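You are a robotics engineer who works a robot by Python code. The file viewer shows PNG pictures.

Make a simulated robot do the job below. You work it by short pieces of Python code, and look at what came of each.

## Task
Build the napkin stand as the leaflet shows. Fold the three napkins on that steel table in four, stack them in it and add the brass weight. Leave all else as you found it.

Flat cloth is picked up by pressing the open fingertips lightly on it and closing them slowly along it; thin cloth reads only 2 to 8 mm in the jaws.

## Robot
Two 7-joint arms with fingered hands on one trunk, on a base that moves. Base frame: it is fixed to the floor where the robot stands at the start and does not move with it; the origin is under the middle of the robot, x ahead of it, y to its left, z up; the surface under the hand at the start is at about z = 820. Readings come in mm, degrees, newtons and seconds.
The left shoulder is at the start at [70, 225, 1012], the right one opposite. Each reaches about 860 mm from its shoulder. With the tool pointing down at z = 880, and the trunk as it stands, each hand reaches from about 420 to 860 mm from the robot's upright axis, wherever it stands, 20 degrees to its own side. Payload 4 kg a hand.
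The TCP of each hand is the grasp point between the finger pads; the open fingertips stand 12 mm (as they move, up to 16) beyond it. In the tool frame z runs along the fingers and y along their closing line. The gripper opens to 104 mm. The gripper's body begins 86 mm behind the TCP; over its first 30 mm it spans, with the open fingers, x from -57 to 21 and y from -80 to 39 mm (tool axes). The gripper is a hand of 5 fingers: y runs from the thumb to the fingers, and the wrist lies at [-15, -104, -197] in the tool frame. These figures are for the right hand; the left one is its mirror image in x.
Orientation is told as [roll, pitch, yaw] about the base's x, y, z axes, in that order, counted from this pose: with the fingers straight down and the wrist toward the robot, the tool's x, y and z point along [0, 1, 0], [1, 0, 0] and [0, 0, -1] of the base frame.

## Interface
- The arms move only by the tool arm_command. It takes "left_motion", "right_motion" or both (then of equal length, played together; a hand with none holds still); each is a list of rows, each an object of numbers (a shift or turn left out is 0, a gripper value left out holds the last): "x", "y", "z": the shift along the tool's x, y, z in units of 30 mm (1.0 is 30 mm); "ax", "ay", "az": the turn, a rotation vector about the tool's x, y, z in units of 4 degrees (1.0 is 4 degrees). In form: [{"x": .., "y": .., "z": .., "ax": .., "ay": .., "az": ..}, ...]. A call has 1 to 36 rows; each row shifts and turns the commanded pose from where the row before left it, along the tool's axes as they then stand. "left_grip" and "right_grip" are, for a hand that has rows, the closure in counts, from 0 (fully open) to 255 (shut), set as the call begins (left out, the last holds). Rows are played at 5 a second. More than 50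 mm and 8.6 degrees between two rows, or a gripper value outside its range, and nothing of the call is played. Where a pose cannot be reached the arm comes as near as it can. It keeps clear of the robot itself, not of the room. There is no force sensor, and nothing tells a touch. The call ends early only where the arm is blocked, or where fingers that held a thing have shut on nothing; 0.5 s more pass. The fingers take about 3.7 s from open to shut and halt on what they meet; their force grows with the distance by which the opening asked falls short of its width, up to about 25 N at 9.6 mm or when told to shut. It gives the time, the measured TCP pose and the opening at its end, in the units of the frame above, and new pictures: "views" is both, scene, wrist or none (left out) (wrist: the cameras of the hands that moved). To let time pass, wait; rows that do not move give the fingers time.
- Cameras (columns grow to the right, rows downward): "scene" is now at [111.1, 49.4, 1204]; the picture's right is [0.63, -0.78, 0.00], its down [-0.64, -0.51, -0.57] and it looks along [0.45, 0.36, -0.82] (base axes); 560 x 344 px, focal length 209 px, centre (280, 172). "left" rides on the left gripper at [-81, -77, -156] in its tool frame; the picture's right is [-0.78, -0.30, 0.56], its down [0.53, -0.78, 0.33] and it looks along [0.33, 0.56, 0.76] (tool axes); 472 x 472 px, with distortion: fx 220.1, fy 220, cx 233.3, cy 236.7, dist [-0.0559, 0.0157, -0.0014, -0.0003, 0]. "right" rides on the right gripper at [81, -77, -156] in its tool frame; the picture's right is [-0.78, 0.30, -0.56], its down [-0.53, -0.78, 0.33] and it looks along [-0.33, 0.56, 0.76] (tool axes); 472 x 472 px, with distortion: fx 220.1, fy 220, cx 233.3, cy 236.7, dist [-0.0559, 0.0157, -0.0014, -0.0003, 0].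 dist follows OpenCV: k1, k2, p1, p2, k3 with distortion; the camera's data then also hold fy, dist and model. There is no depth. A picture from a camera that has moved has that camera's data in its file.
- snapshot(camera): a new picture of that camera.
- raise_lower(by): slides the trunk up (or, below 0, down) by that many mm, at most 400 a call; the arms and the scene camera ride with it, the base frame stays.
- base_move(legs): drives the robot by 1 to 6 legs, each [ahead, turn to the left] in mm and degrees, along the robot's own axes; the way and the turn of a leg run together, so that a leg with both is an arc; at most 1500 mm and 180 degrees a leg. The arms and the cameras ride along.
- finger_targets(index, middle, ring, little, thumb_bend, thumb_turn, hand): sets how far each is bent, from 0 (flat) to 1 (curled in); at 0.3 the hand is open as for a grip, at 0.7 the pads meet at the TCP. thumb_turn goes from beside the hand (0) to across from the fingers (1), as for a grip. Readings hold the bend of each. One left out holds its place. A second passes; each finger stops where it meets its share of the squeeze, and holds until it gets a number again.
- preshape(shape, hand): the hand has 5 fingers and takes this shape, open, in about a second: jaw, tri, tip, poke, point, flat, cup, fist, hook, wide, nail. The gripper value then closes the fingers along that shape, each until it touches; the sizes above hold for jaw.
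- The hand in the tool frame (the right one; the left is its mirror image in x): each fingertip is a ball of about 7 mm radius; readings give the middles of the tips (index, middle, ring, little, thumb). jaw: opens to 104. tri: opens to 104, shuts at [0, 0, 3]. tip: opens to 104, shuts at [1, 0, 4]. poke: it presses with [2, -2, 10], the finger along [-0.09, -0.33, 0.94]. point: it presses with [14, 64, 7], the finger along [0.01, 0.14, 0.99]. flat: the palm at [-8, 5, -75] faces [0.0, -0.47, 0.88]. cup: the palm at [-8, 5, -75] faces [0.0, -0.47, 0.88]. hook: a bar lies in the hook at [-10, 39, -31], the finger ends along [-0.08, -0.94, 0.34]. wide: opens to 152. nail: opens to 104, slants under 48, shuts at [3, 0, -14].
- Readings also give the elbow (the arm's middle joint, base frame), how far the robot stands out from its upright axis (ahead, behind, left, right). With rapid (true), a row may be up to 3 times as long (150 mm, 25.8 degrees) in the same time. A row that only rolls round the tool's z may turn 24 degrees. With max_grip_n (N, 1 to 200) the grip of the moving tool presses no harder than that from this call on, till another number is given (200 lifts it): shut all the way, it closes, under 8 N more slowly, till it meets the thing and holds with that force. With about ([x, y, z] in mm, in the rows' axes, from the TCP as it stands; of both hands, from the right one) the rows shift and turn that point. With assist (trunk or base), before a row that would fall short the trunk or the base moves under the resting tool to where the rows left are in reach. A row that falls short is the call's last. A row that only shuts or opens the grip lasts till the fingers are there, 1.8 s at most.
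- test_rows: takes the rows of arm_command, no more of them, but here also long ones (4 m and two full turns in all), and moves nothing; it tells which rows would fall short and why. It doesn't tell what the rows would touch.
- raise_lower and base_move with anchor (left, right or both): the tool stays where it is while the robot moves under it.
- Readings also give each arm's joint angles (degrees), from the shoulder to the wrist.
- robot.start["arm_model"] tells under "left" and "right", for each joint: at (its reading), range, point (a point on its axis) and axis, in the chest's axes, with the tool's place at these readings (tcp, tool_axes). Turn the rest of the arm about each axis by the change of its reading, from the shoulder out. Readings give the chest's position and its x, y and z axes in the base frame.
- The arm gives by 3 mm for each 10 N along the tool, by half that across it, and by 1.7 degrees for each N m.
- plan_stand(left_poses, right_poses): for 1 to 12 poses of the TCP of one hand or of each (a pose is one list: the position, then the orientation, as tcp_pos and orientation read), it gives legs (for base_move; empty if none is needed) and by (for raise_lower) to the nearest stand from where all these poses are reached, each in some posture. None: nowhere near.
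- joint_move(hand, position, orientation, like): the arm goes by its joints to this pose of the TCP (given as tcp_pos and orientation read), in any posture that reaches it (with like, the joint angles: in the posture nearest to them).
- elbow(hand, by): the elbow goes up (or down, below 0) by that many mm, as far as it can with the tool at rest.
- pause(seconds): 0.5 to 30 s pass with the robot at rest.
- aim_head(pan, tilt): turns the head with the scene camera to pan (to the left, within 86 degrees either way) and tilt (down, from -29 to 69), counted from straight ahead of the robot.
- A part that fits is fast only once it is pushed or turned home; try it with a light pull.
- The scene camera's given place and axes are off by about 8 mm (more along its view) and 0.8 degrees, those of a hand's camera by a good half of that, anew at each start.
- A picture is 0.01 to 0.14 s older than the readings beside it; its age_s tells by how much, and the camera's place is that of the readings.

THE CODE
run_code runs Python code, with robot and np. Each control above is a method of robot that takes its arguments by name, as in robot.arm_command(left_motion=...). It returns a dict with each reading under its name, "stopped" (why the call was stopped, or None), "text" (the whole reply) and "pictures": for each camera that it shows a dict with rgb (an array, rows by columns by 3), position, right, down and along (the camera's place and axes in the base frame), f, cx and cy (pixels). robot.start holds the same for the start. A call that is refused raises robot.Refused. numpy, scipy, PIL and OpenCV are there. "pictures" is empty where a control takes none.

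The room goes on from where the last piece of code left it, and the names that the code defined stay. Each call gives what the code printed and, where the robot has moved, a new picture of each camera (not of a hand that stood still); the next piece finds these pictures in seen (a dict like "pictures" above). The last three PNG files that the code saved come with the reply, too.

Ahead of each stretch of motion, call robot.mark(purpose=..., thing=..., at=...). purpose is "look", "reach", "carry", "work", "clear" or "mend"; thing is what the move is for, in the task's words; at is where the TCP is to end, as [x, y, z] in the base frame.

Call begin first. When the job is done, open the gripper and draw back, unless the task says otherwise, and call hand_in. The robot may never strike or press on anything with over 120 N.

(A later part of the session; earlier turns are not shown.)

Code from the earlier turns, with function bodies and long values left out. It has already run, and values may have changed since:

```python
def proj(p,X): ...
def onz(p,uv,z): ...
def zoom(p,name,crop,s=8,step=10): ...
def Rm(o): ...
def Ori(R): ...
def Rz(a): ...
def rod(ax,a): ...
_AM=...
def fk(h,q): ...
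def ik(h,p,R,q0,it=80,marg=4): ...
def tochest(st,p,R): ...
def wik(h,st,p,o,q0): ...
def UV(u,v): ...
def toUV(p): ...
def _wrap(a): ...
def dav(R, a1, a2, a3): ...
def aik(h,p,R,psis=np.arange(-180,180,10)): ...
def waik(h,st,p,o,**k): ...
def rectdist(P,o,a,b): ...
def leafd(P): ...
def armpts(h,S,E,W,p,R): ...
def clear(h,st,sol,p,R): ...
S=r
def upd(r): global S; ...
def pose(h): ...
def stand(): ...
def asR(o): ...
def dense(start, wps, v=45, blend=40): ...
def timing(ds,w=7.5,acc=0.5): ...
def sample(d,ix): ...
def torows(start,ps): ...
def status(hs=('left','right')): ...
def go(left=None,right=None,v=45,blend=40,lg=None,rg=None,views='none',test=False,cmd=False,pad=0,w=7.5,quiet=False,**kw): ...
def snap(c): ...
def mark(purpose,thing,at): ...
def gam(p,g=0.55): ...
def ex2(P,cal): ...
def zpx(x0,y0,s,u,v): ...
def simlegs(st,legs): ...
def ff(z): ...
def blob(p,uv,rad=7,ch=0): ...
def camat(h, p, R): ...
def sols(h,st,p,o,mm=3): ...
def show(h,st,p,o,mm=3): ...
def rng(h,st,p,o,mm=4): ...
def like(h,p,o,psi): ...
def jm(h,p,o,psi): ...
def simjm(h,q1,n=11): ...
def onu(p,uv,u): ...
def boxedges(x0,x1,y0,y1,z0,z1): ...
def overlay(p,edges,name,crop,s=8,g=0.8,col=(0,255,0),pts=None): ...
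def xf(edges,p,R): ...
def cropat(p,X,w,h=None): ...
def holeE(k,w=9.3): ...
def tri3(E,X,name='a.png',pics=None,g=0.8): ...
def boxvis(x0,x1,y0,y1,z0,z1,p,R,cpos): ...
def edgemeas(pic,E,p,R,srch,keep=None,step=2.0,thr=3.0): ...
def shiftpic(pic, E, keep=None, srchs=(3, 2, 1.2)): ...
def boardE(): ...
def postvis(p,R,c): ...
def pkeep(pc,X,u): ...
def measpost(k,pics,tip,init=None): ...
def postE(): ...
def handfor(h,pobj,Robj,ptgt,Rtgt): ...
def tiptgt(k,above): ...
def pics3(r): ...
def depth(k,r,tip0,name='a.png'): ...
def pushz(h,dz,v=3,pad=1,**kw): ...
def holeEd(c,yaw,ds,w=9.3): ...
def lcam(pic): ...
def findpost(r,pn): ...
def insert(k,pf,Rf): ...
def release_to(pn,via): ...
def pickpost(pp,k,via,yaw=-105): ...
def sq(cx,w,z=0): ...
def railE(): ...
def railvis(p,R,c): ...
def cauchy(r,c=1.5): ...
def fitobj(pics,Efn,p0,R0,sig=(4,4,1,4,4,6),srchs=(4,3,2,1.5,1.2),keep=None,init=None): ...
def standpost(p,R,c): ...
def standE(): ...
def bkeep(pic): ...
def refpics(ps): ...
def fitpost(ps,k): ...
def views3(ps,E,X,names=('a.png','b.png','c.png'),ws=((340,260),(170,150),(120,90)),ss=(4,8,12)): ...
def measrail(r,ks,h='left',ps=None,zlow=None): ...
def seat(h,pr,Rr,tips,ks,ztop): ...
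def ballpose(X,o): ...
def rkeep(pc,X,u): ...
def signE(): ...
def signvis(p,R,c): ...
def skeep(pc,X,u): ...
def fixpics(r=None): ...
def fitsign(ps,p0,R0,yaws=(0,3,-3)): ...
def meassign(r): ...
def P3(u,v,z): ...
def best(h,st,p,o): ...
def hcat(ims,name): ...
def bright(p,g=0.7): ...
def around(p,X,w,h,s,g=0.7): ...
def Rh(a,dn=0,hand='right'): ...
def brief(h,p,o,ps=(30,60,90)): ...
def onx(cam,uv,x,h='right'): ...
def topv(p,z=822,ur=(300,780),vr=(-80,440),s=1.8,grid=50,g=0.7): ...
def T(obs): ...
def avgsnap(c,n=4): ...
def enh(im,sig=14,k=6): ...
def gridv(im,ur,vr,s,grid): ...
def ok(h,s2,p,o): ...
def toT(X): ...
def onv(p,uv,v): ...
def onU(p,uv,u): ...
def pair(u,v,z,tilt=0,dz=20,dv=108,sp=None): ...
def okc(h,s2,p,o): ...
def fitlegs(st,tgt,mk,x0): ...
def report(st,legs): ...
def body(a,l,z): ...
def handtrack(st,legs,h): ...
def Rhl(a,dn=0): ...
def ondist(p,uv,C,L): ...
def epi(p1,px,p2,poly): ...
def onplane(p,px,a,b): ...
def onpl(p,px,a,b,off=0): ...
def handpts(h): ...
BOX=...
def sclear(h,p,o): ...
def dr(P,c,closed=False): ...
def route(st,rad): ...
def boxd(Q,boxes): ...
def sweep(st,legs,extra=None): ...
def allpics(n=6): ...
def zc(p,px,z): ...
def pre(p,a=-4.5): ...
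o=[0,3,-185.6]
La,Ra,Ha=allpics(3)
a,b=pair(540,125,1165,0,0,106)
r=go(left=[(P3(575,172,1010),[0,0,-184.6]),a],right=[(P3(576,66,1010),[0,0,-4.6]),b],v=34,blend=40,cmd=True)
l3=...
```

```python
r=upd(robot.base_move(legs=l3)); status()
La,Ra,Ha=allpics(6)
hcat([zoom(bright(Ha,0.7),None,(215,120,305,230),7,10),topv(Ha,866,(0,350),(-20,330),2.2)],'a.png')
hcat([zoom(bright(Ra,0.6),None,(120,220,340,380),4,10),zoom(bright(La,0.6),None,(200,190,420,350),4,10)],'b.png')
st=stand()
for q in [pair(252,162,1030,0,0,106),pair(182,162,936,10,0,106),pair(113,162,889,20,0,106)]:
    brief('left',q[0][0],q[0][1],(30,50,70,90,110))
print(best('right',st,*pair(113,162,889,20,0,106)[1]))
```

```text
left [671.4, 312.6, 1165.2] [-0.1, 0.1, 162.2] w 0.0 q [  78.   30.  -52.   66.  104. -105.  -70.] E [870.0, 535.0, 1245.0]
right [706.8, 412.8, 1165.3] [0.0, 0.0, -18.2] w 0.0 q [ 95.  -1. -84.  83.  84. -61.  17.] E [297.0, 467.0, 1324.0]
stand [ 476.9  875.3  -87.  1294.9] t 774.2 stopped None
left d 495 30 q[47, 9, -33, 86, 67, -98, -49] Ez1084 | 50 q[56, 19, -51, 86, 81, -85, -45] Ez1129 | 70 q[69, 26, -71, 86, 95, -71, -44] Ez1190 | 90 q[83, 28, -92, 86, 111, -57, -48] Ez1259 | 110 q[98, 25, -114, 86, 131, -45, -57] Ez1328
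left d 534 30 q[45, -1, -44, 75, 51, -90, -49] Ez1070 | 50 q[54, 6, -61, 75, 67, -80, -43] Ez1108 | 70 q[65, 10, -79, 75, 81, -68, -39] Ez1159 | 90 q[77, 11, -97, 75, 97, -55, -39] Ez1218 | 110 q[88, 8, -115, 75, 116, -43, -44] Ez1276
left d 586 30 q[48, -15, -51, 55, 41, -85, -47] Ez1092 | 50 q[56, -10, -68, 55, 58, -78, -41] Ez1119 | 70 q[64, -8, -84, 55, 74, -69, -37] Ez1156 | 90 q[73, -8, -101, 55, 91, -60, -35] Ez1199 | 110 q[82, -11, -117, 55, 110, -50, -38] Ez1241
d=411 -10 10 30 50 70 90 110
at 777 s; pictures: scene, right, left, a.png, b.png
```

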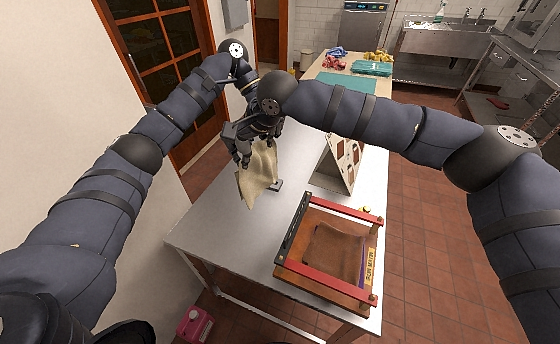

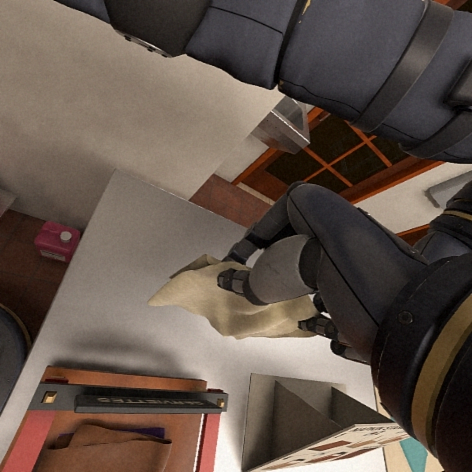

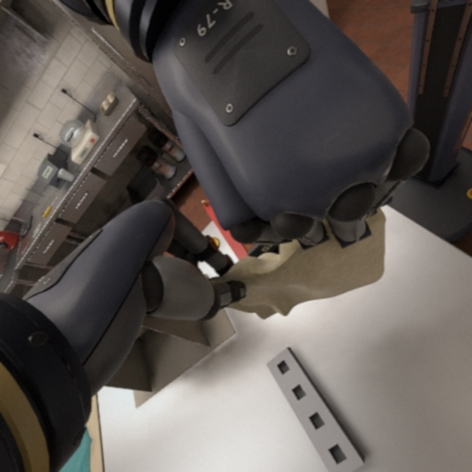

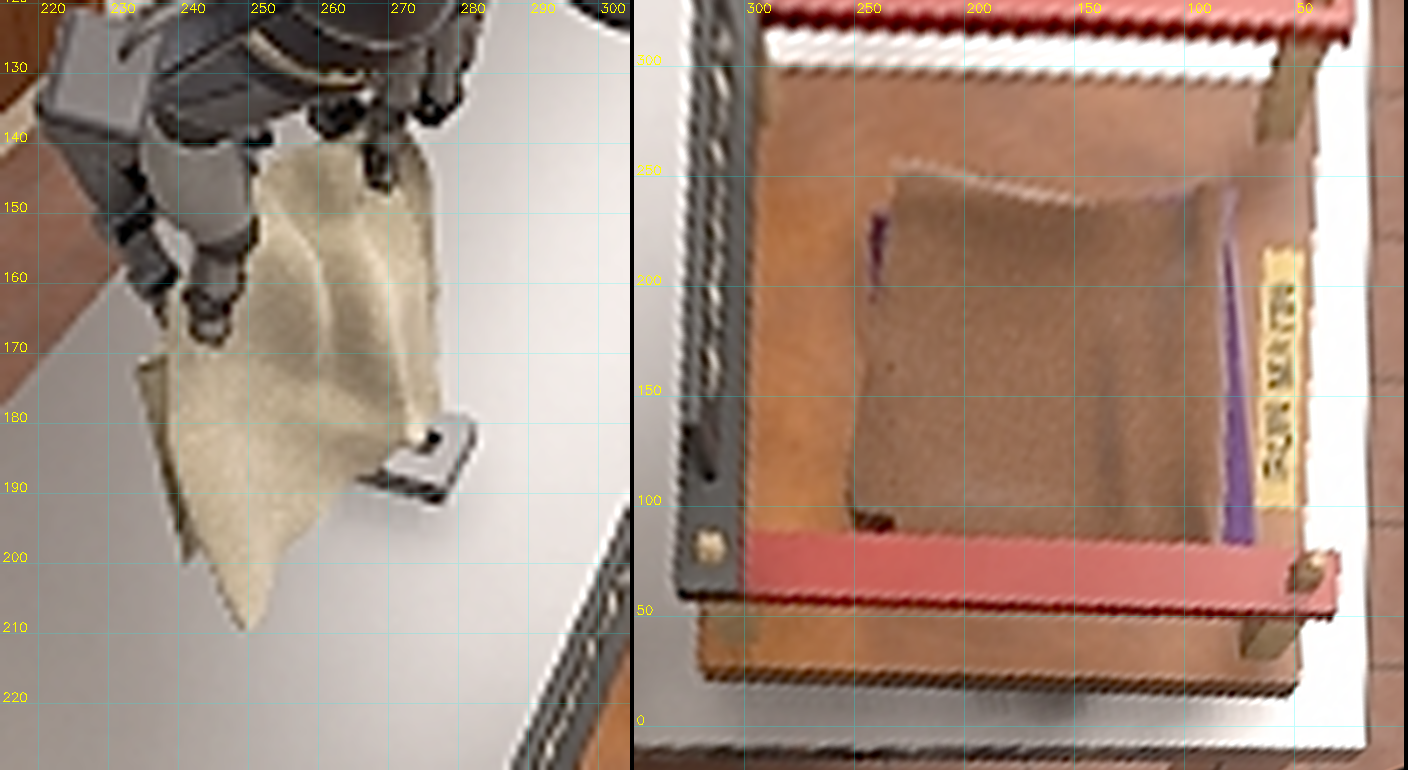

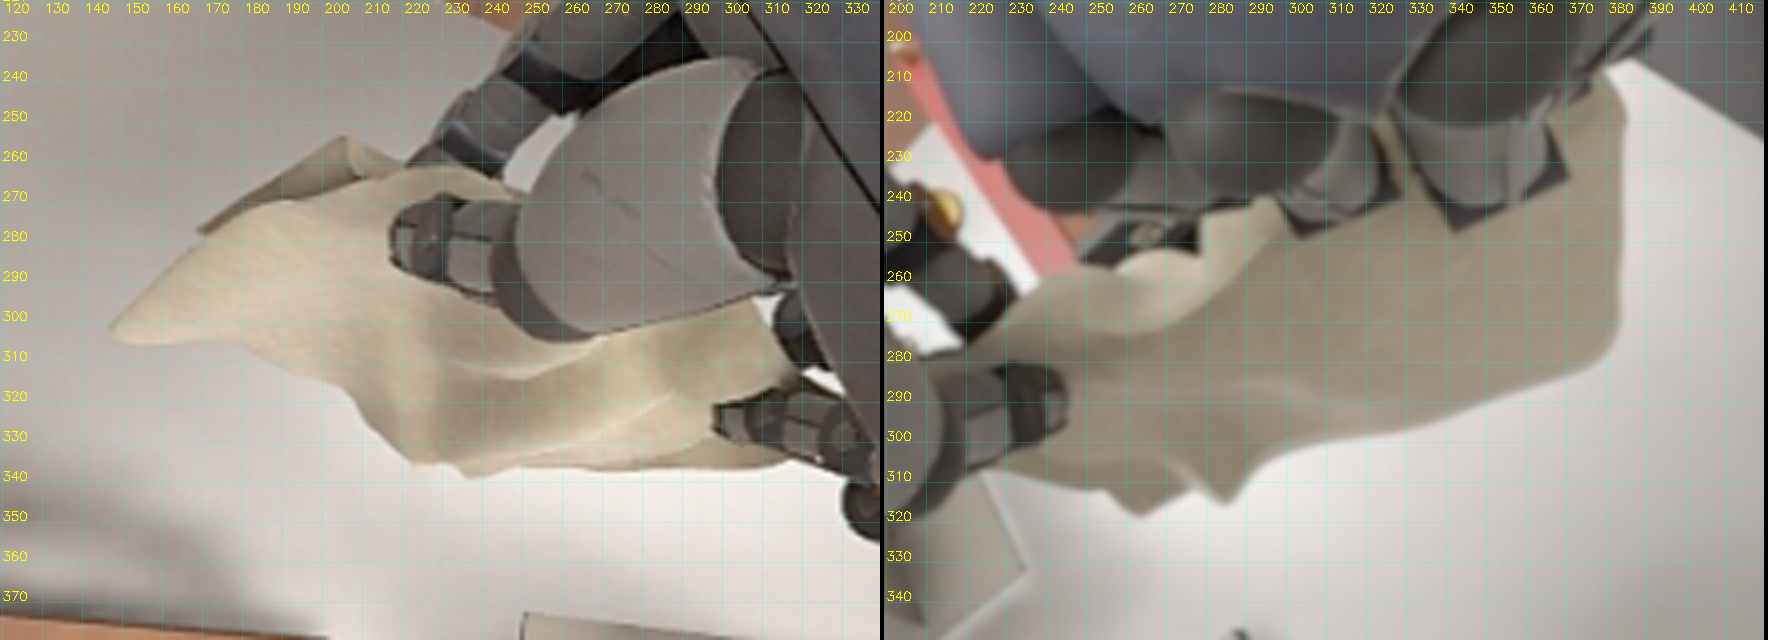

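```python
import inspect
status()
print(S.keys())
```

```text
left [671.4, 312.6, 1165.2] [-0.1, 0.1, 162.2] w 0.0 q [  78.   30.  -52.   66.  104. -105.  -70.] E [870.0, 535.0, 1245.0]
right [706.8, 412.8, 1165.3] [0.0, 0.0, -18.2] w 0.0 q [ 95.  -1. -84.  83.  84. -61.  17.] E [297.0, 467.0, 1324.0]
stand [ 476.9  875.3  -87.  1294.9] t 774.2 stopped None
dict_keys(['stopped', 'text', 'clock', 'left_tcp_pos', 'left_orientation', 'left_gripper_width', 'left_shape', 'left_bend', 'left_fingertips', 'left_joint angles', 'left_elbow', 'right_tcp_pos', 'right_orientation', 'right_gripper_width', 'right_shape', 'right_bend', 'right_fingertips', 'right_joint angles', 'right_elbow', 'trunk travel left (down, up)', 'robot x, y, heading', 'stands out', 'chest position', 'chest axes', 'head pan, tilt', 'pictures'])
at 777 s; pictures: none, as the robot has not moved
```

```python
La,Ra,Ha=allpics()
from PIL import Image
im=hcat([Image.fromarray(bright(p['rgb'])) if not isinstance(bright(p['rgb']),Image.Image) else bright(p['rgb']) for p in (La,Ra,Ha)],'a.png') if False else None
print(BOX)
print(toT(pose('left')[0]),toT(pose('right')[0]))
```

```text
[(28, 328, 15, 312, 819, 847), (40, 318, 28, 54, 912, 924), (40, 318, 273, 299, 912, 924), (288, 314, 25, 302, 912, 938), (295, 307, 70, 257, 924, 987), (288, 314, 28, 54, 847, 946), (288, 314, 273, 299, 847, 946), (43, 69, 28, 54, 847, 946), (43, 69, 273, 299, 847, 946)]
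[ 418.69  248.62 1165.2 ] [ 445.94  145.91 1165.3 ]
at 777 s; pictures: none, as the robot has not moved
```

```python
hcat([bright(p)['rgb'] for p in (La,Ra,Ha)],'a.png')
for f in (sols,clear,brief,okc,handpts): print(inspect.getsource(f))
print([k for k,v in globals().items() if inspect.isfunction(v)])
```

```text
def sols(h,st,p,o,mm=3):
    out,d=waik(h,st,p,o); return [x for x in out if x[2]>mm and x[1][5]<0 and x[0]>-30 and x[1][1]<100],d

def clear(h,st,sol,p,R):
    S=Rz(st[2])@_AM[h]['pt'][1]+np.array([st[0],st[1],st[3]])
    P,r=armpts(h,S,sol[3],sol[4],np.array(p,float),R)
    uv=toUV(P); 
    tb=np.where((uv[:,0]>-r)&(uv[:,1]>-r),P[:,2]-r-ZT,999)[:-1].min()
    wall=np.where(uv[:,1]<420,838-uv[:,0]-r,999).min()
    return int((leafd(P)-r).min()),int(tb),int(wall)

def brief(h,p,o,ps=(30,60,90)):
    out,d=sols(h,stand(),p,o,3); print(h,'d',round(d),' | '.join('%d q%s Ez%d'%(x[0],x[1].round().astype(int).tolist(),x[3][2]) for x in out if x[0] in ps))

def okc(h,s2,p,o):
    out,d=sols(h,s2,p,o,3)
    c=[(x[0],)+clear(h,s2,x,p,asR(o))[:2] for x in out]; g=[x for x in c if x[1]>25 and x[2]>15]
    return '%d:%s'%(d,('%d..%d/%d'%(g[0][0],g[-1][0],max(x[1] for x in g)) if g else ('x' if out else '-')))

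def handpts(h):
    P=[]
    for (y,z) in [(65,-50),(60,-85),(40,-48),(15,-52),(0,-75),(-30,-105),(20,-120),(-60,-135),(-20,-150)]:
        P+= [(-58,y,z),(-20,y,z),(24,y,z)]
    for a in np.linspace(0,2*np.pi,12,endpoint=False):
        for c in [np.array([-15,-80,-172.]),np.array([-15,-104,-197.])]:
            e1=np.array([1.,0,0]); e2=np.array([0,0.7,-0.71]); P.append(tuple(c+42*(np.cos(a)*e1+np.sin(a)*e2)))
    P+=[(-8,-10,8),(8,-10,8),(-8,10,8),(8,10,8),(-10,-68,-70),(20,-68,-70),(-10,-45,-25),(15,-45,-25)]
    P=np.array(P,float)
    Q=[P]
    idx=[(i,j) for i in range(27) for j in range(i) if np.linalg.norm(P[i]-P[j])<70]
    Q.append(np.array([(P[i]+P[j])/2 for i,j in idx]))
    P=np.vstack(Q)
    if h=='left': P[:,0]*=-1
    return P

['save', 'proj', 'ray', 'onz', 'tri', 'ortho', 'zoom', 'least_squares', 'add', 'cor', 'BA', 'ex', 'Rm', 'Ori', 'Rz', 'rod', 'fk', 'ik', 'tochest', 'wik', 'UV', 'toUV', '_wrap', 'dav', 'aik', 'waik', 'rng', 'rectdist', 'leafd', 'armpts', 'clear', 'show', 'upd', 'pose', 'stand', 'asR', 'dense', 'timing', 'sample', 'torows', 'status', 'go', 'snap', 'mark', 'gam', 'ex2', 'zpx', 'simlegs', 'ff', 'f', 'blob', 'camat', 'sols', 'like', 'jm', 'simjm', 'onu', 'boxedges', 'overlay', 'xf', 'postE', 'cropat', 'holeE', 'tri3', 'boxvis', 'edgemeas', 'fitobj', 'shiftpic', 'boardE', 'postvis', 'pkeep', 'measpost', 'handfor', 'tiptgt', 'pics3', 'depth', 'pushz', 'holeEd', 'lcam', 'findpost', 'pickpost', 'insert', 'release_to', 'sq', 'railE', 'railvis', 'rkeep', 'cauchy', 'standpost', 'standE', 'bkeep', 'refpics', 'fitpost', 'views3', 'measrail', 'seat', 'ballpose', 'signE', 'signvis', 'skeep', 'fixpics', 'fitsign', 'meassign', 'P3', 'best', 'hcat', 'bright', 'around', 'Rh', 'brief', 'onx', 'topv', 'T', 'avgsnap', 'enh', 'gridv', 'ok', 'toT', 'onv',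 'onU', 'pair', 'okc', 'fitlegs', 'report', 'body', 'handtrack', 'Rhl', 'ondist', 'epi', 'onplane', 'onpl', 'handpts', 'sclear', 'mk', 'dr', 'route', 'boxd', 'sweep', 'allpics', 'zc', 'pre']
at 777 s; pictures: a.png
```

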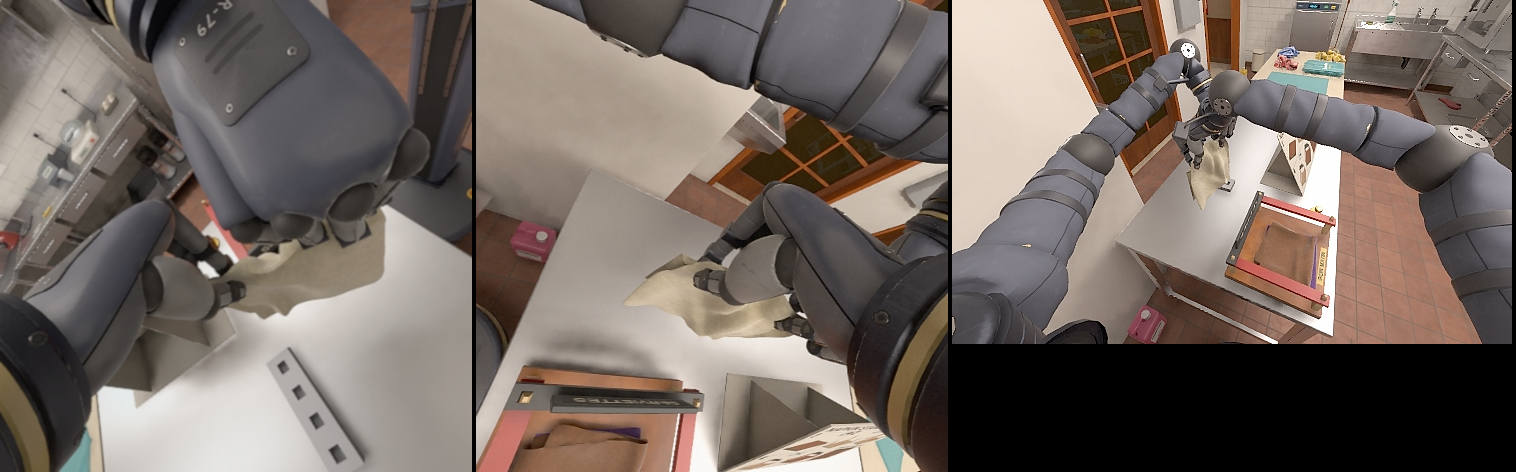

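```python
st=stand()
def armclr(h,sol,p,o):
    Sh=Rz(st[2])@_AM[h]['pt'][1]+np.array([st[0],st[1],st[3]])
    P,r=armpts(h,Sh,sol[3],sol[4],np.array(p,float),asR(o))
    Q=np.c_[toUV(P[:,:2]),P[:,2]]
    return (boxd(Q,BOX)-r)
for h,i in (('left',0),('right',1)):
    p_,R_=pose(h); out,d=sols(h,st,p_,R_,3)
    print(h,'now',S[h+'_elbow'],[(x[0],int(x[3][2])) for x in out])
    for w in [(250,162,1165,0),(252,162,1040,0),(243,160,994,2),(182,160,937,10),(113,160,889,20)]:
        a=pair(*w,dz=0,dv=106)[i]
        out,d=sols(h,st,a[0],a[1],3)
        print(' ',w,'d',round(d),'sclear',round(sclear(h,*a)),' | '.join('%d Ez%d c%d m%d'%(x[0],x[3][2],armclr(h,x,*a)[:-1].min(),x[2]) for x in out))
```

```text
left now [870.0, 535.0, 1245.0] [(np.int64(50), 1229), (np.int64(60), 1252), (np.int64(70), 1276), (np.int64(80), 1303), (np.int64(90), 1330), (np.int64(100), 1357), (np.int64(110), 1383), (np.int64(120), 1408)]
  (250, 162, 1165, 0) d 495 sclear 174 30 Ez1155 c182 m7 | 40 Ez1175 c216 m14 | 50 Ez1200 c231 m21 | 60 Ez1229 c231 m28 | 70 Ez1261 c231 m35 | 80 Ez1295 c231 m41 | 90 Ez1330 c231 m44 | 100 Ez1365 c231 m35 | 110 Ez1399 c231 m25 | 120 Ez1431 c231 m14
  (252, 162, 1040, 0) d 494 sclear 56 10 Ez1064 c100 m4 | 20 Ez1073 c106 m9 | 30 Ez1088 c106 m16 | 40 Ez1109 c106 m22 | 50 Ez1134 c106 m29 | 60 Ez1163 c106 m36 | 70 Ez1195 c106 m43 | 80 Ez1229 c106 m50 | 90 Ez1264 c106 m50 | 100 Ez1299 c106 m43 | 110 Ez1334 c106 m32 | 120 Ez1366 c106 m19 | 130 Ez1395 c106 m4
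  (243, 160, 994, 2) d 500 sclear 34 0 Ez1046 c63 m3 | 10 Ez1049 c63 m8 | 20 Ez1057 c63 m13 | 30 Ez1072 c63 m19 | 40 Ez1092 c63 m25 | 50 Ez1116 c63 m32 | 60 Ez1144 c63 m39 | 70 Ez1175 c63 m46 | 80 Ez1208 c63 m47 | 90 Ez1242 c63 m48 | 100 Ez1276 c63 m43 | 110 Ez1309 c63 m32 | 120 Ez1340 c63 m23 | 130 Ez1368 c63 m9
  (182, 160, 937, 10) d 532 sclear 50 0 Ez1046 c45 m7 | 10 Ez1049 c48 m12 | 20 Ez1056 c58 m17 | 30 Ez1069 c65 m22 | 40 Ez1086 c65 m26 | 50 Ez1108 c65 m29 | 60 Ez1132 c65 m32 | 70 Ez1159 c65 m33 | 80 Ez1188 c65 m34 | 90 Ez1218 c65 m34 | 100 Ez1248 c65 m32 | 110 Ez1277 c65 m30 | 120 Ez1305 c65 m23 | 130 Ez1329 c65 m14 | 140 Ez1350 c65 m6
  (113, 160, 889, 20) d 584 sclear 2 20 Ez1081 c29 m5 | 30 Ez1090 c29 m8 | 40 Ez1103 c29 m11 | 50 Ez1118 c29 m13 | 60 Ez1136 c29 m14 | 70 Ez1156 c29 m15 | 80 Ez1177 c29 m15 | 90 Ez1199 c29 m15 | 100 Ez1220 c29 m13 | 110 Ez1241 c29 m12 | 120 Ez1261 c29 m9 | 130 Ez1279 c29 m6 | 140 Ez1295 c29 m3
right now [297.0, 467.0, 1324.0] [(np.int64(30), 1161), (np.int64(40), 1181), (np.int64(50), 1205), (np.int64(60), 1233), (np.int64(70), 1263), (np.int64(80), 1296), (np.int64(90), 1330), (np.int64(100), 1364), (np.int64(110), 1396), (np.int64(120), 1427), (np.int64(130), 1455), (np.int64(140), 1479), (np.int64(150), 1498)]
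  (250, 162, 1165, 0) d 376 sclear 173 30 Ez1110 c118 m5 | 40 Ez1136 c158 m13 | 50 Ez1167 c202 m22 | 60 Ez1203 c240 m28 | 70 Ez1244 c240 m28 | 80 Ez1287 c240 m28 | 90 Ez1331 c240 m28 | 100 Ez1375 c240 m28 | 110 Ez1418 c240 m28 | 120 Ez1459 c240 m28 | 130 Ez1495 c240 m20 | 140 Ez1527 c240 m5
  (252, 162, 1040, 0) d 375 sclear 55 10 Ez1010 c34 m4 | 20 Ez1022 c50 m10 | 30 Ez1041 c82 m17 | 40 Ez1066 c120 m25 | 50 Ez1098 c122 m28 | 60 Ez1135 c122 m28 | 70 Ez1175 c122 m28 | 80 Ez1218 c122 m28 | 90 Ez1263 c122 m28 | 100 Ez1307 c122 m28 | 110 Ez1351 c122 m28 | 120 Ez1391 c122 m22 | 130 Ez1428 c122 m14 | 140 Ez1460 c122 m6
  (243, 160, 994, 2) d 377 sclear 40 0 Ez988 c56 m6 | 10 Ez991 c51 m11 | 20 Ez1003 c63 m17 | 30 Ez1021 c87 m24 | 40 Ez1046 c88 m28 | 50 Ez1076 c88 m28 | 60 Ez1112 c88 m28 | 70 Ez1151 c88 m28 | 80 Ez1193 c88 m28 | 90 Ez1236 c88 m28 | 100 Ez1279 c88 m28 | 110 Ez1321 c88 m28 | 120 Ez1360 c88 m18 | 130 Ez1395 c88 m10 | 140 Ez1426 c88 m3
  (182, 160, 937, 10) d 377 sclear 45 -10 Ez972 c57 m7 | 0 Ez968 c58 m13 | 10 Ez972 c66 m19 | 20 Ez982 c78 m27 | 30 Ez999 c78 m28 | 40 Ez1021 c78 m28 | 50 Ez1049 c78 m28 | 60 Ez1082 c78 m28 | 70 Ez1118 c78 m28 | 80 Ez1156 c78 m28 | 90 Ez1195 c78 m28 | 100 Ez1235 c78 m28 | 110 Ez1273 c78 m24 | 120 Ez1309 c78 m12
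  (113, 160, 889, 20) d 410 sclear 31 -10 Ez967 c25 m6 | 0 Ez964 c25 m13 | 10 Ez967 c25 m20 | 20 Ez976 c25 m28 | 30 Ez990 c25 m36 | 40 Ez1009 c25 m36 | 50 Ez1033 c25 m36 | 60 Ez1060 c25 m36 | 70 Ez1091 c25 m36 | 80 Ez1123 c25 m36 | 90 Ez1157 c25 m36 | 100 Ez1190 c25 m34 | 110 Ez1222 c25 m11 | 130 Ez1280 c25 m3
at 777 s; pictures: none, as the robot has not moved
```

```python
a=zoom(bright(Ha),None,(220,120,300,220),s=7); b=zoom(bright(Ra),None,(135,235,335,350),s=5)
hcat([a,b],'a.png')
```

```text
at 777 s; pictures: a.png
```

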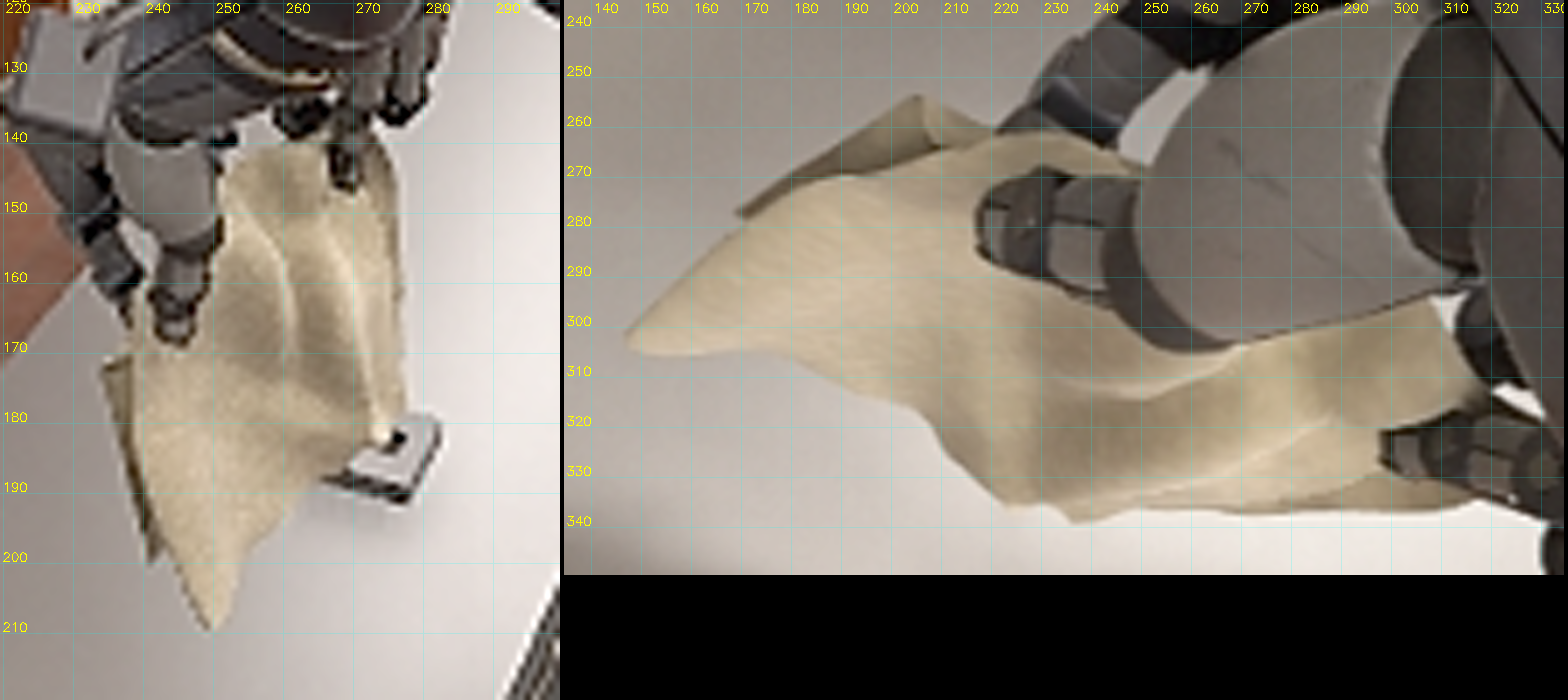

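```python
pl,pr=pose('left')[0],pose('right')[0]; mid=(pl+pr)/2; e=(pl-pr)/np.linalg.norm(pl-pr); n=np.cross([0,0,1],e)
for o in ([(Ha,(250,209.5)),(Ra,(146.5,303))],[(Ha,(241.5,200)),(Ra,(168.5,277.5))],[(Ha,(234.5,172))  ,(Ra,(205,253.5))],[(Ha,(273.5,183.5)),(Ra,(223,335.5))],[(Ha,(277,181)),(Ra,(236,339))]):
    X=T(o); print('   along',round((X-mid)@e),'across',round((X-mid)@n),'below',round(mid[2]-X[2]))
```

```text
u,v,z [423.1 118. ] 1016.0 [[-0.01, 0.0], [0.01, 0.03]]
   along -74 across -29 below 149
u,v,z [461.8 138.1] 1017.3 [[-0.13, 0.02], [0.09, 0.26]]
   along -65 across 13 below 148
u,v,z [457.4 128.2] 1145.4 [[-0.23, -0.0], [0.14, 0.6]]
   along -73 across 7 below 20
u,v,z [399.8 239.3] 1011.8 [[0.33, -0.32], [-0.81, -0.6]]
   along 49 across -21 below 153
u,v,z [399.2 272.3] 994.4 [[0.84, -1.09], [-2.55, -1.38]]
   along 81 across -13 below 171
at 777 s; pictures: none, as the robot has not moved
```

```python
w=[pair(380,180,1184,0,0,106),pair(252,162,1180,0,0,106),pair(250,162,1045,0,0,106)]
# first waypoint keeps half the present twist so the pair turns as one piece
c=P3(370,184,1184); ang=np.radians(-4.6-90-8); e=np.array([np.cos(ang),np.sin(ang),0])
w[0]=((c+53*e,[0,0,-192.6]),(c-53*e,[0,0,-12.6]))
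print([toT(x[0]).round() for x in w[0]])
mark('carry','cream napkin',P3(113,162,889))
r=go(left=[x[0] for x in w],right=[x[1] for x in w],v=26,blend=25,pad=2)
if r:
    La,Ra,Ha=allpics(); hcat([bright(p)['rgb'] for p in (La,Ra,Ha)],'a.png')
```

```text
[array([ 363.,  236., 1184.]), array([ 377.,  132., 1184.])]
left [506.2, 359.9, 1044.9] [0.2, -0.1, 175.1] w 0.0 q [ 63.  22. -60.  87.  88. -79. -43.] E [830.0, 541.0, 1165.0]
right [517.0, 465.1, 1044.6] [-0.1, -0.1, -4.5] w 0.0 q [ 77.  34. -86. 116.  80. -55.  -1.] E [104.0, 507.0, 1236.0]
stand [ 477.6  875.3  -87.  1297.1] t 780.8 stopped None
  err left [ 0.2  0.3 -0.1] [-0.2  0.1 -0.3]
  err right [ 0.6 -0.  -0.4] [-0.1 -0.1  0.1]
at 782 s; pictures: scene, right, left, a.png
```

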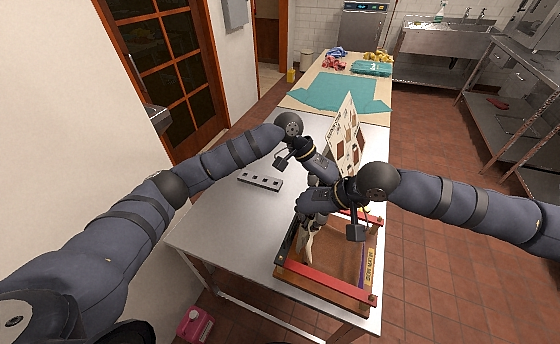

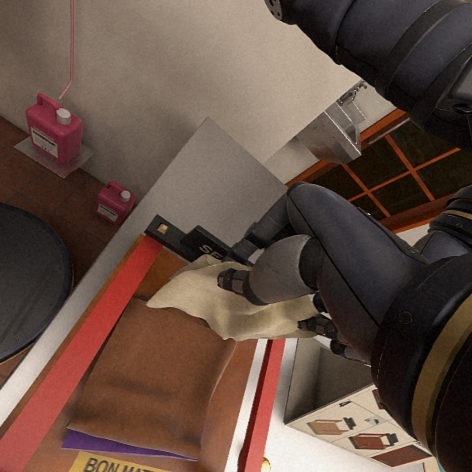

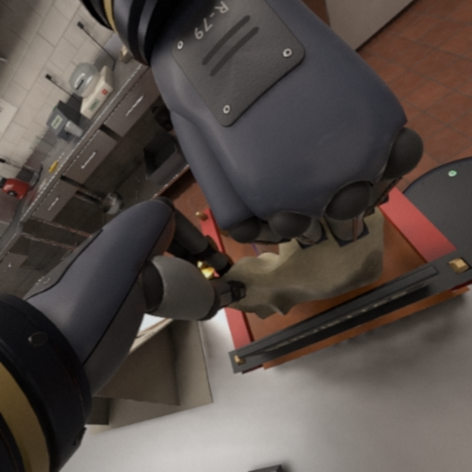

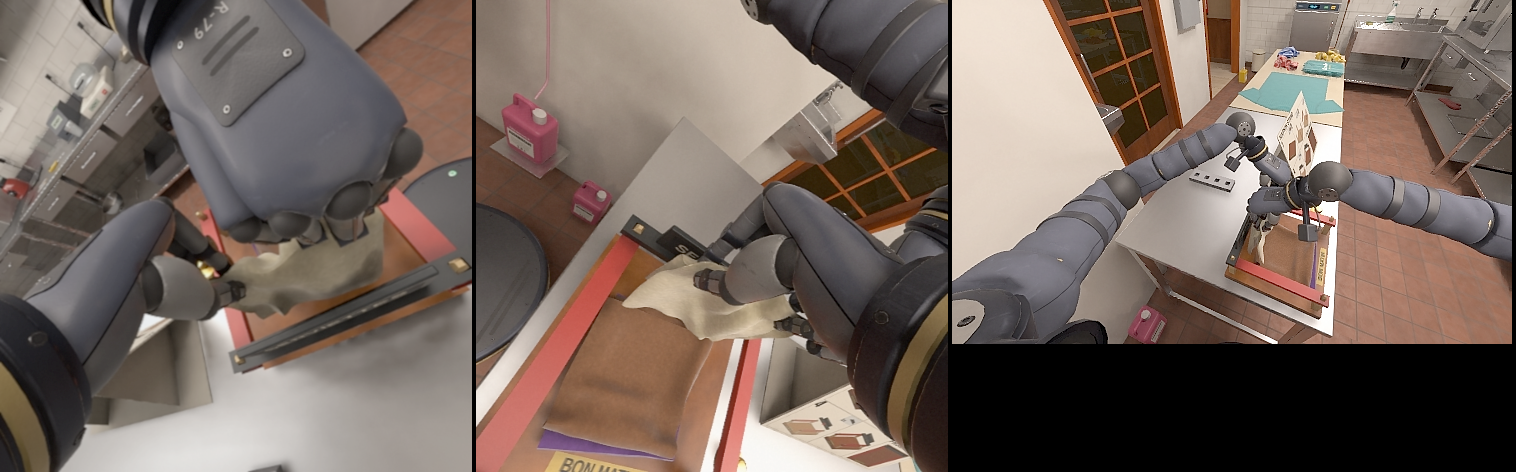

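```python
a=topv(bright(Ra),862,(20,340),(0,330),2.5); b=topv(bright(Ha),862,(20,340),(0,330),2.5)
hcat([a,b],'a.png')
a=zoom(bright(Ha),None,(270,190,390,320),s=6); b=zoom(bright(Ra),None,(125,235,335,360),s=5)
hcat([a,b],'b.png')
```

```text
at 782 s; pictures: a.png, b.png
```

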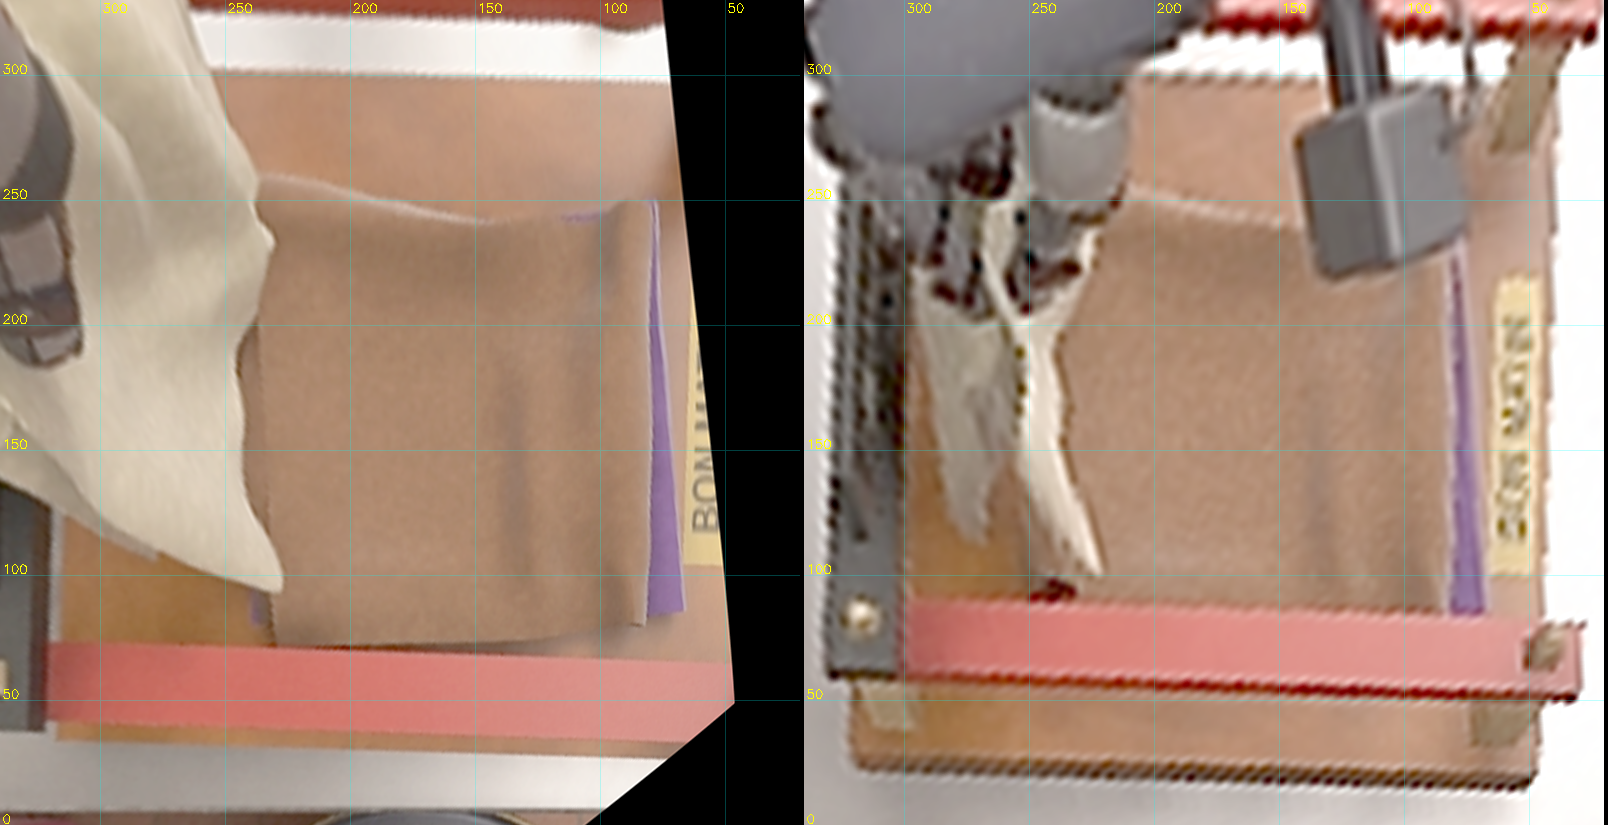

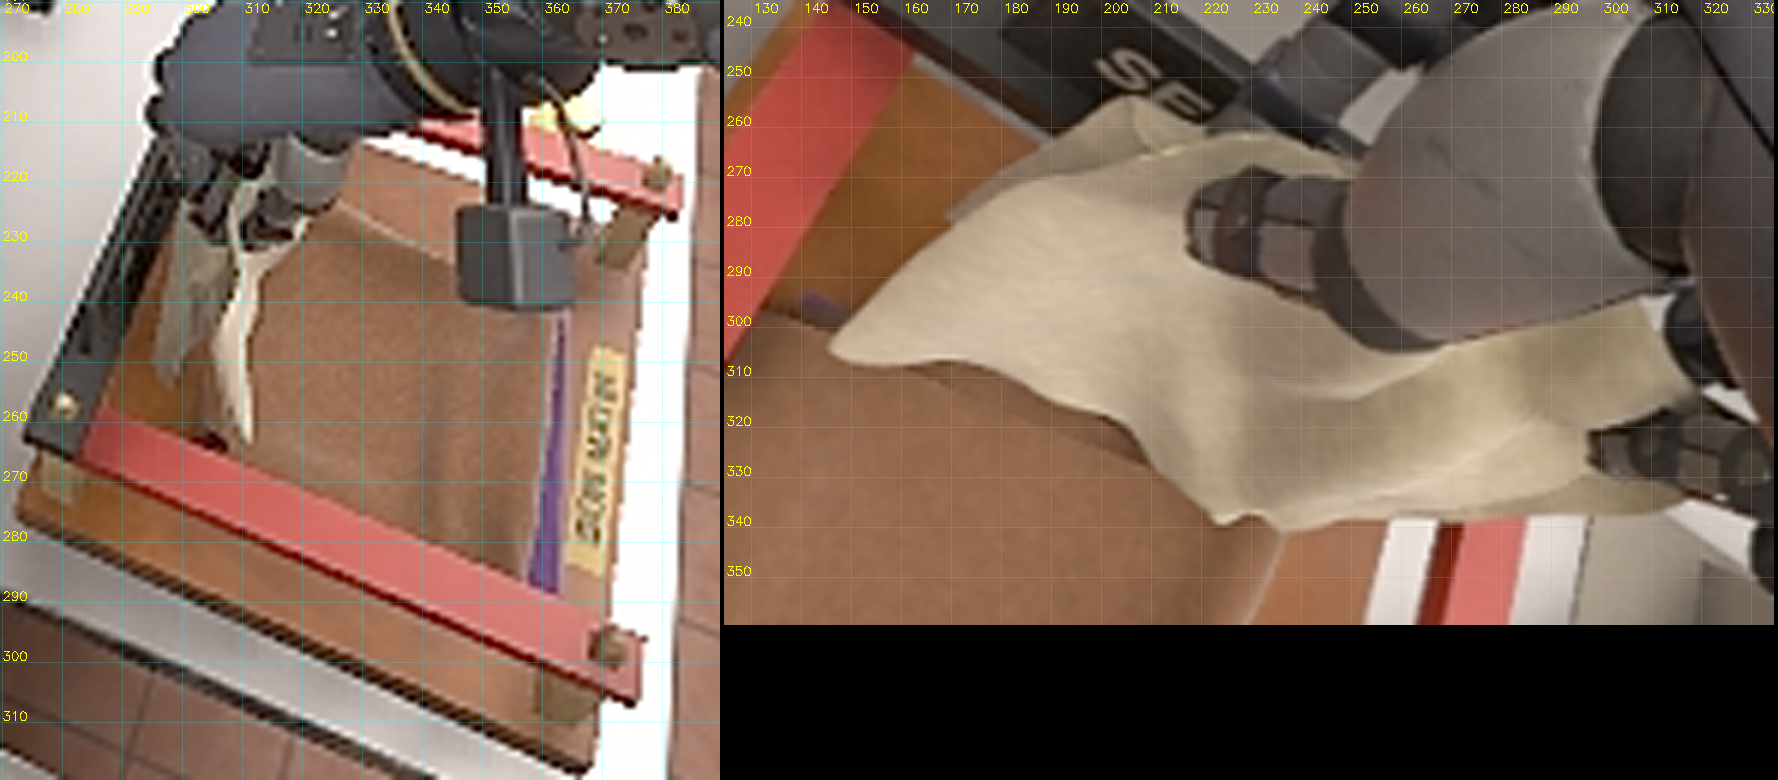

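```python
T([(Ha,(311,263.5)),(Ra,(145,303.5))]); T([(Ha,(298,253)),(Ra,(168,277))])
a=zoom(bright(La,0.6),None,(215,195,400,330),s=6)
hcat([a],'a.png')
for px in [(223,339.5),(236,340.5),(205,320)]:
    print(px,[ (z,toT(onz(Ra,*px,z)).round().tolist() if True else 0, proj(La,onz(Ra,*px,z)[None]).round().tolist()) for z in (880,895,910)])
```

```text
u,v,z [222.1  86. ] 895.2 [[-0.1, -0.16], [-0.38, 0.19]]
u,v,z [264.9  96. ] 905.2 [[0.16, 0.46], [0.98, -0.27]]
Traceback (most recent call last):
  File "code270", line 5, in <module>
    print(px,[ (z,toT(onz(Ra,*px,z)).round().tolist() if True else 0, proj(La,onz(Ra,*px,z)[None]).round().tolist()) for z in (880,895,910)])
                      ~~~^^^^^^^^^^
TypeError: onz() takes 3 positional arguments but 4 were given
at 782 s; pictures: a.png
```

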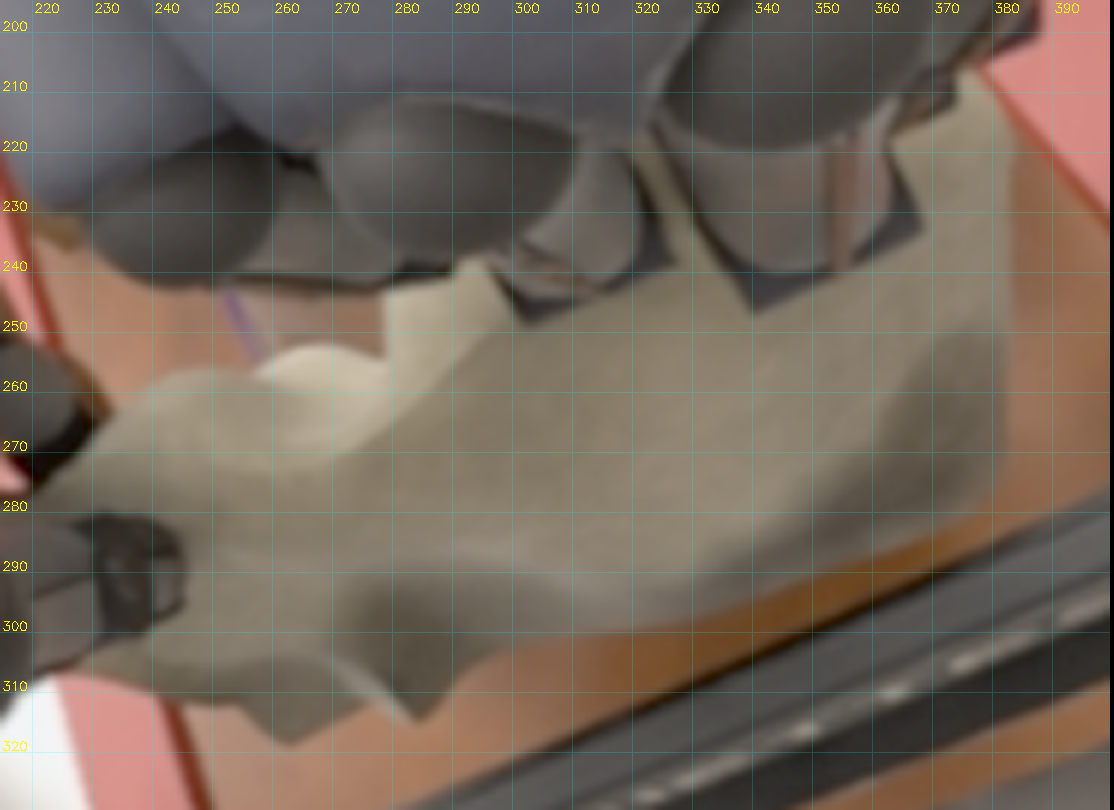

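```python
w=[pair(*a,0,106) for a in [(266,162,1030,0),(265,162,1012,0),(232,162,1003,2),(182,162,951,10),(124,162,896,18),(112,162,889,20)]]
for x in w: print([round(sclear(h,*x[i])) for i,h in enumerate(('left','right'))],end=' ')
mark('carry','cream napkin',P3(112,162,889))
r=go(left=[x[0] for x in w],right=[x[1] for x in w],v=15,blend=16,cmd=True,pad=2)
if r:
    La,Ra,Ha=allpics(); hcat([bright(p)['rgb'] for p in (La,Ra,Ha)],'a.png')
    hcat([zoom(bright(Ha),None,(270,190,390,320),s=6)],'b.png')
```

```text
[40, 39] [26, 25] [47, 51] [53, 50] [0, 35] [0, 31] left [368.4, 370.8, 889.6] [0.4, 20.0, 175.5] w 0.0 q [ 65.  -8. -86.  56.  75. -68. -36.] E [657.0, 519.0, 1161.0]
right [380.2, 476.3, 889.2] [0.1, -19.8, -4.6] w 0.0 q [ 44.  59. -80. 107. 117. -29. -74.] E [-10.0, 650.0, 1163.0]
stand [ 477.4  875.4  -87.  1294.8] t 786.8 stopped None
  err left [0.  0.1 0.6] [-0.4  0.  -0. ]
  err right [1.3 0.1 0.2] [0.1 0.2 0. ]
at 787 s; pictures: scene, right, left, a.png, b.png
```

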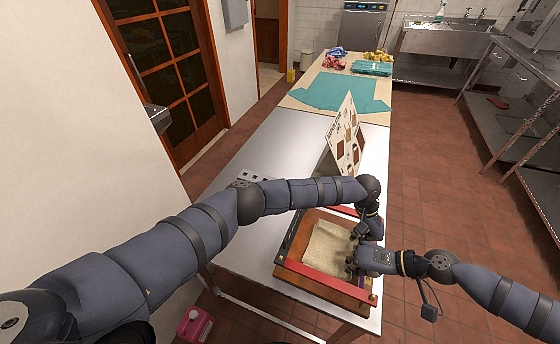

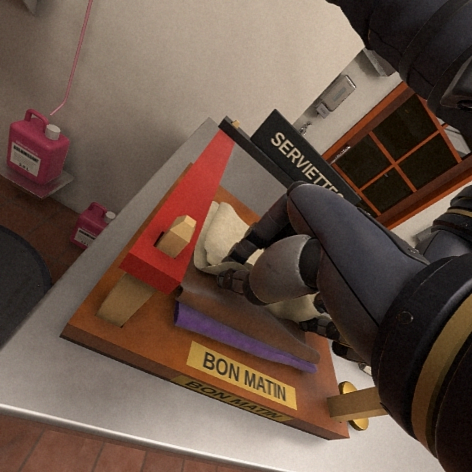

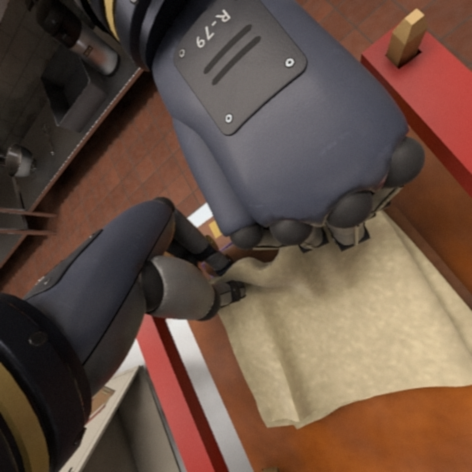

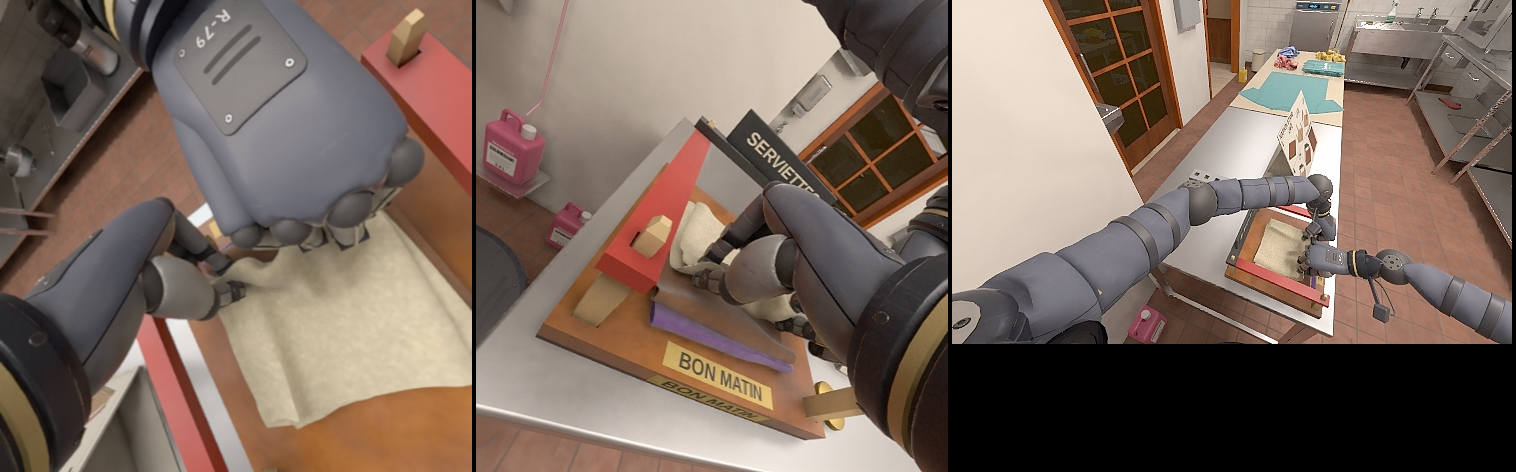

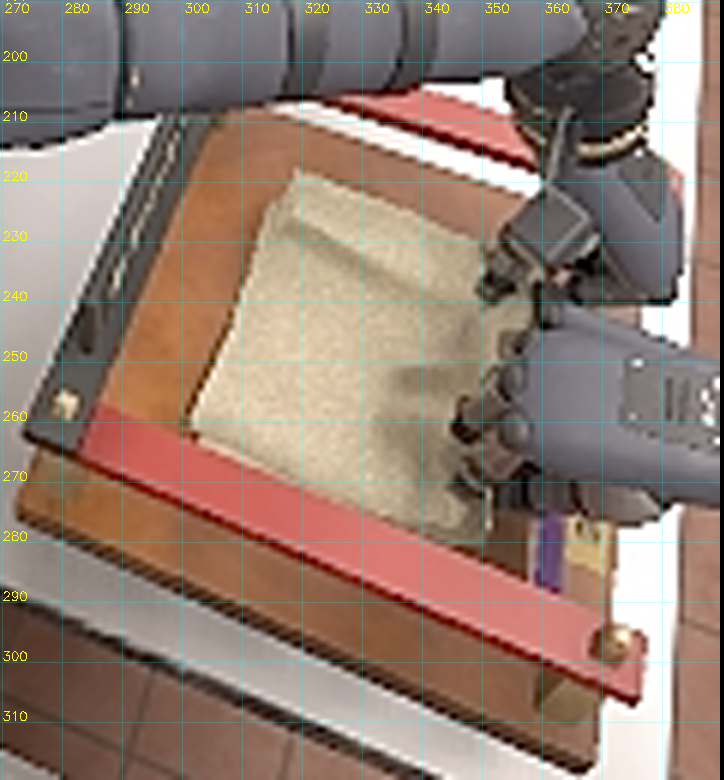

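```python
a=topv(bright(La),870,(20,340),(0,330),2.5); b=topv(bright(Ha),870,(20,340),(0,330),2.5)
hcat([a,b],'a.png')
L=[(P3(111.4,214.5,889.3),[0,20,-184.6],0.22),(P3(98,213,892),[0,17,-184.6],7),(P3(66,212,896),[0,11,-184.6],9),(P3(64,212,938),[0,9,-184.6]),(P3(80,212,1040),[0,3,-184.6])]
Rr=[(P3(113.4,109,889.3),[0,-20,-4.6],0.22),(P3(98,108,892),[0,-20,-4.6],7),(P3(64,108,895),[0,-20,-4.6],9),(P3(60,108,938),[0,-16,-4.6]),(P3(72,108,1040),[0,-10,-4.6])]
for a,b in zip(L,Rr): print(round(sclear('left',a[0],a[1]),1),round(sclear('right',b[0],b[1]),1))
for a in [(P3(112.4,214,879.3),[0,20,-184.6]),(P3(98,214,883),[0,17,-184.6]),(P3(66,214,887),[0,11,-184.6]),(P3(64,214,930),[0,9,-184.6])]: print('brown',round(sclear('left',*a),1))
go(left=L,right=Rr,v=30,blend=10,cmd=True,test=True)
```

```text
0.5 31.4
2.0 34.1
3.4 30.1
39.7 46.0
100.6 96.1
brown 1.0
brown 1.0
brown 1.9
brown 32.3
rows 16 TEST: every row is in reach
left fingertips at the last pose, as now bent (base frame): [[334.0, 379.0, 1036.0], [336.0, 368.0, 1099.0], [336.0, 352.0, 1106.0], [337.0, 340.0, 1110.0], [348.0, 376.0, 1037.0]]
right fingertips at the last pose, as now bent (base frame): [[342.0, 483.0, 1036.0], [325.0, 474.0, 1098.0], [320.0, 457.0, 1104.0], [317.0, 445.0, 1109.0], [328.0, 481.0, 1034.0]]
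at 787 s; pictures: scene, a.png
```

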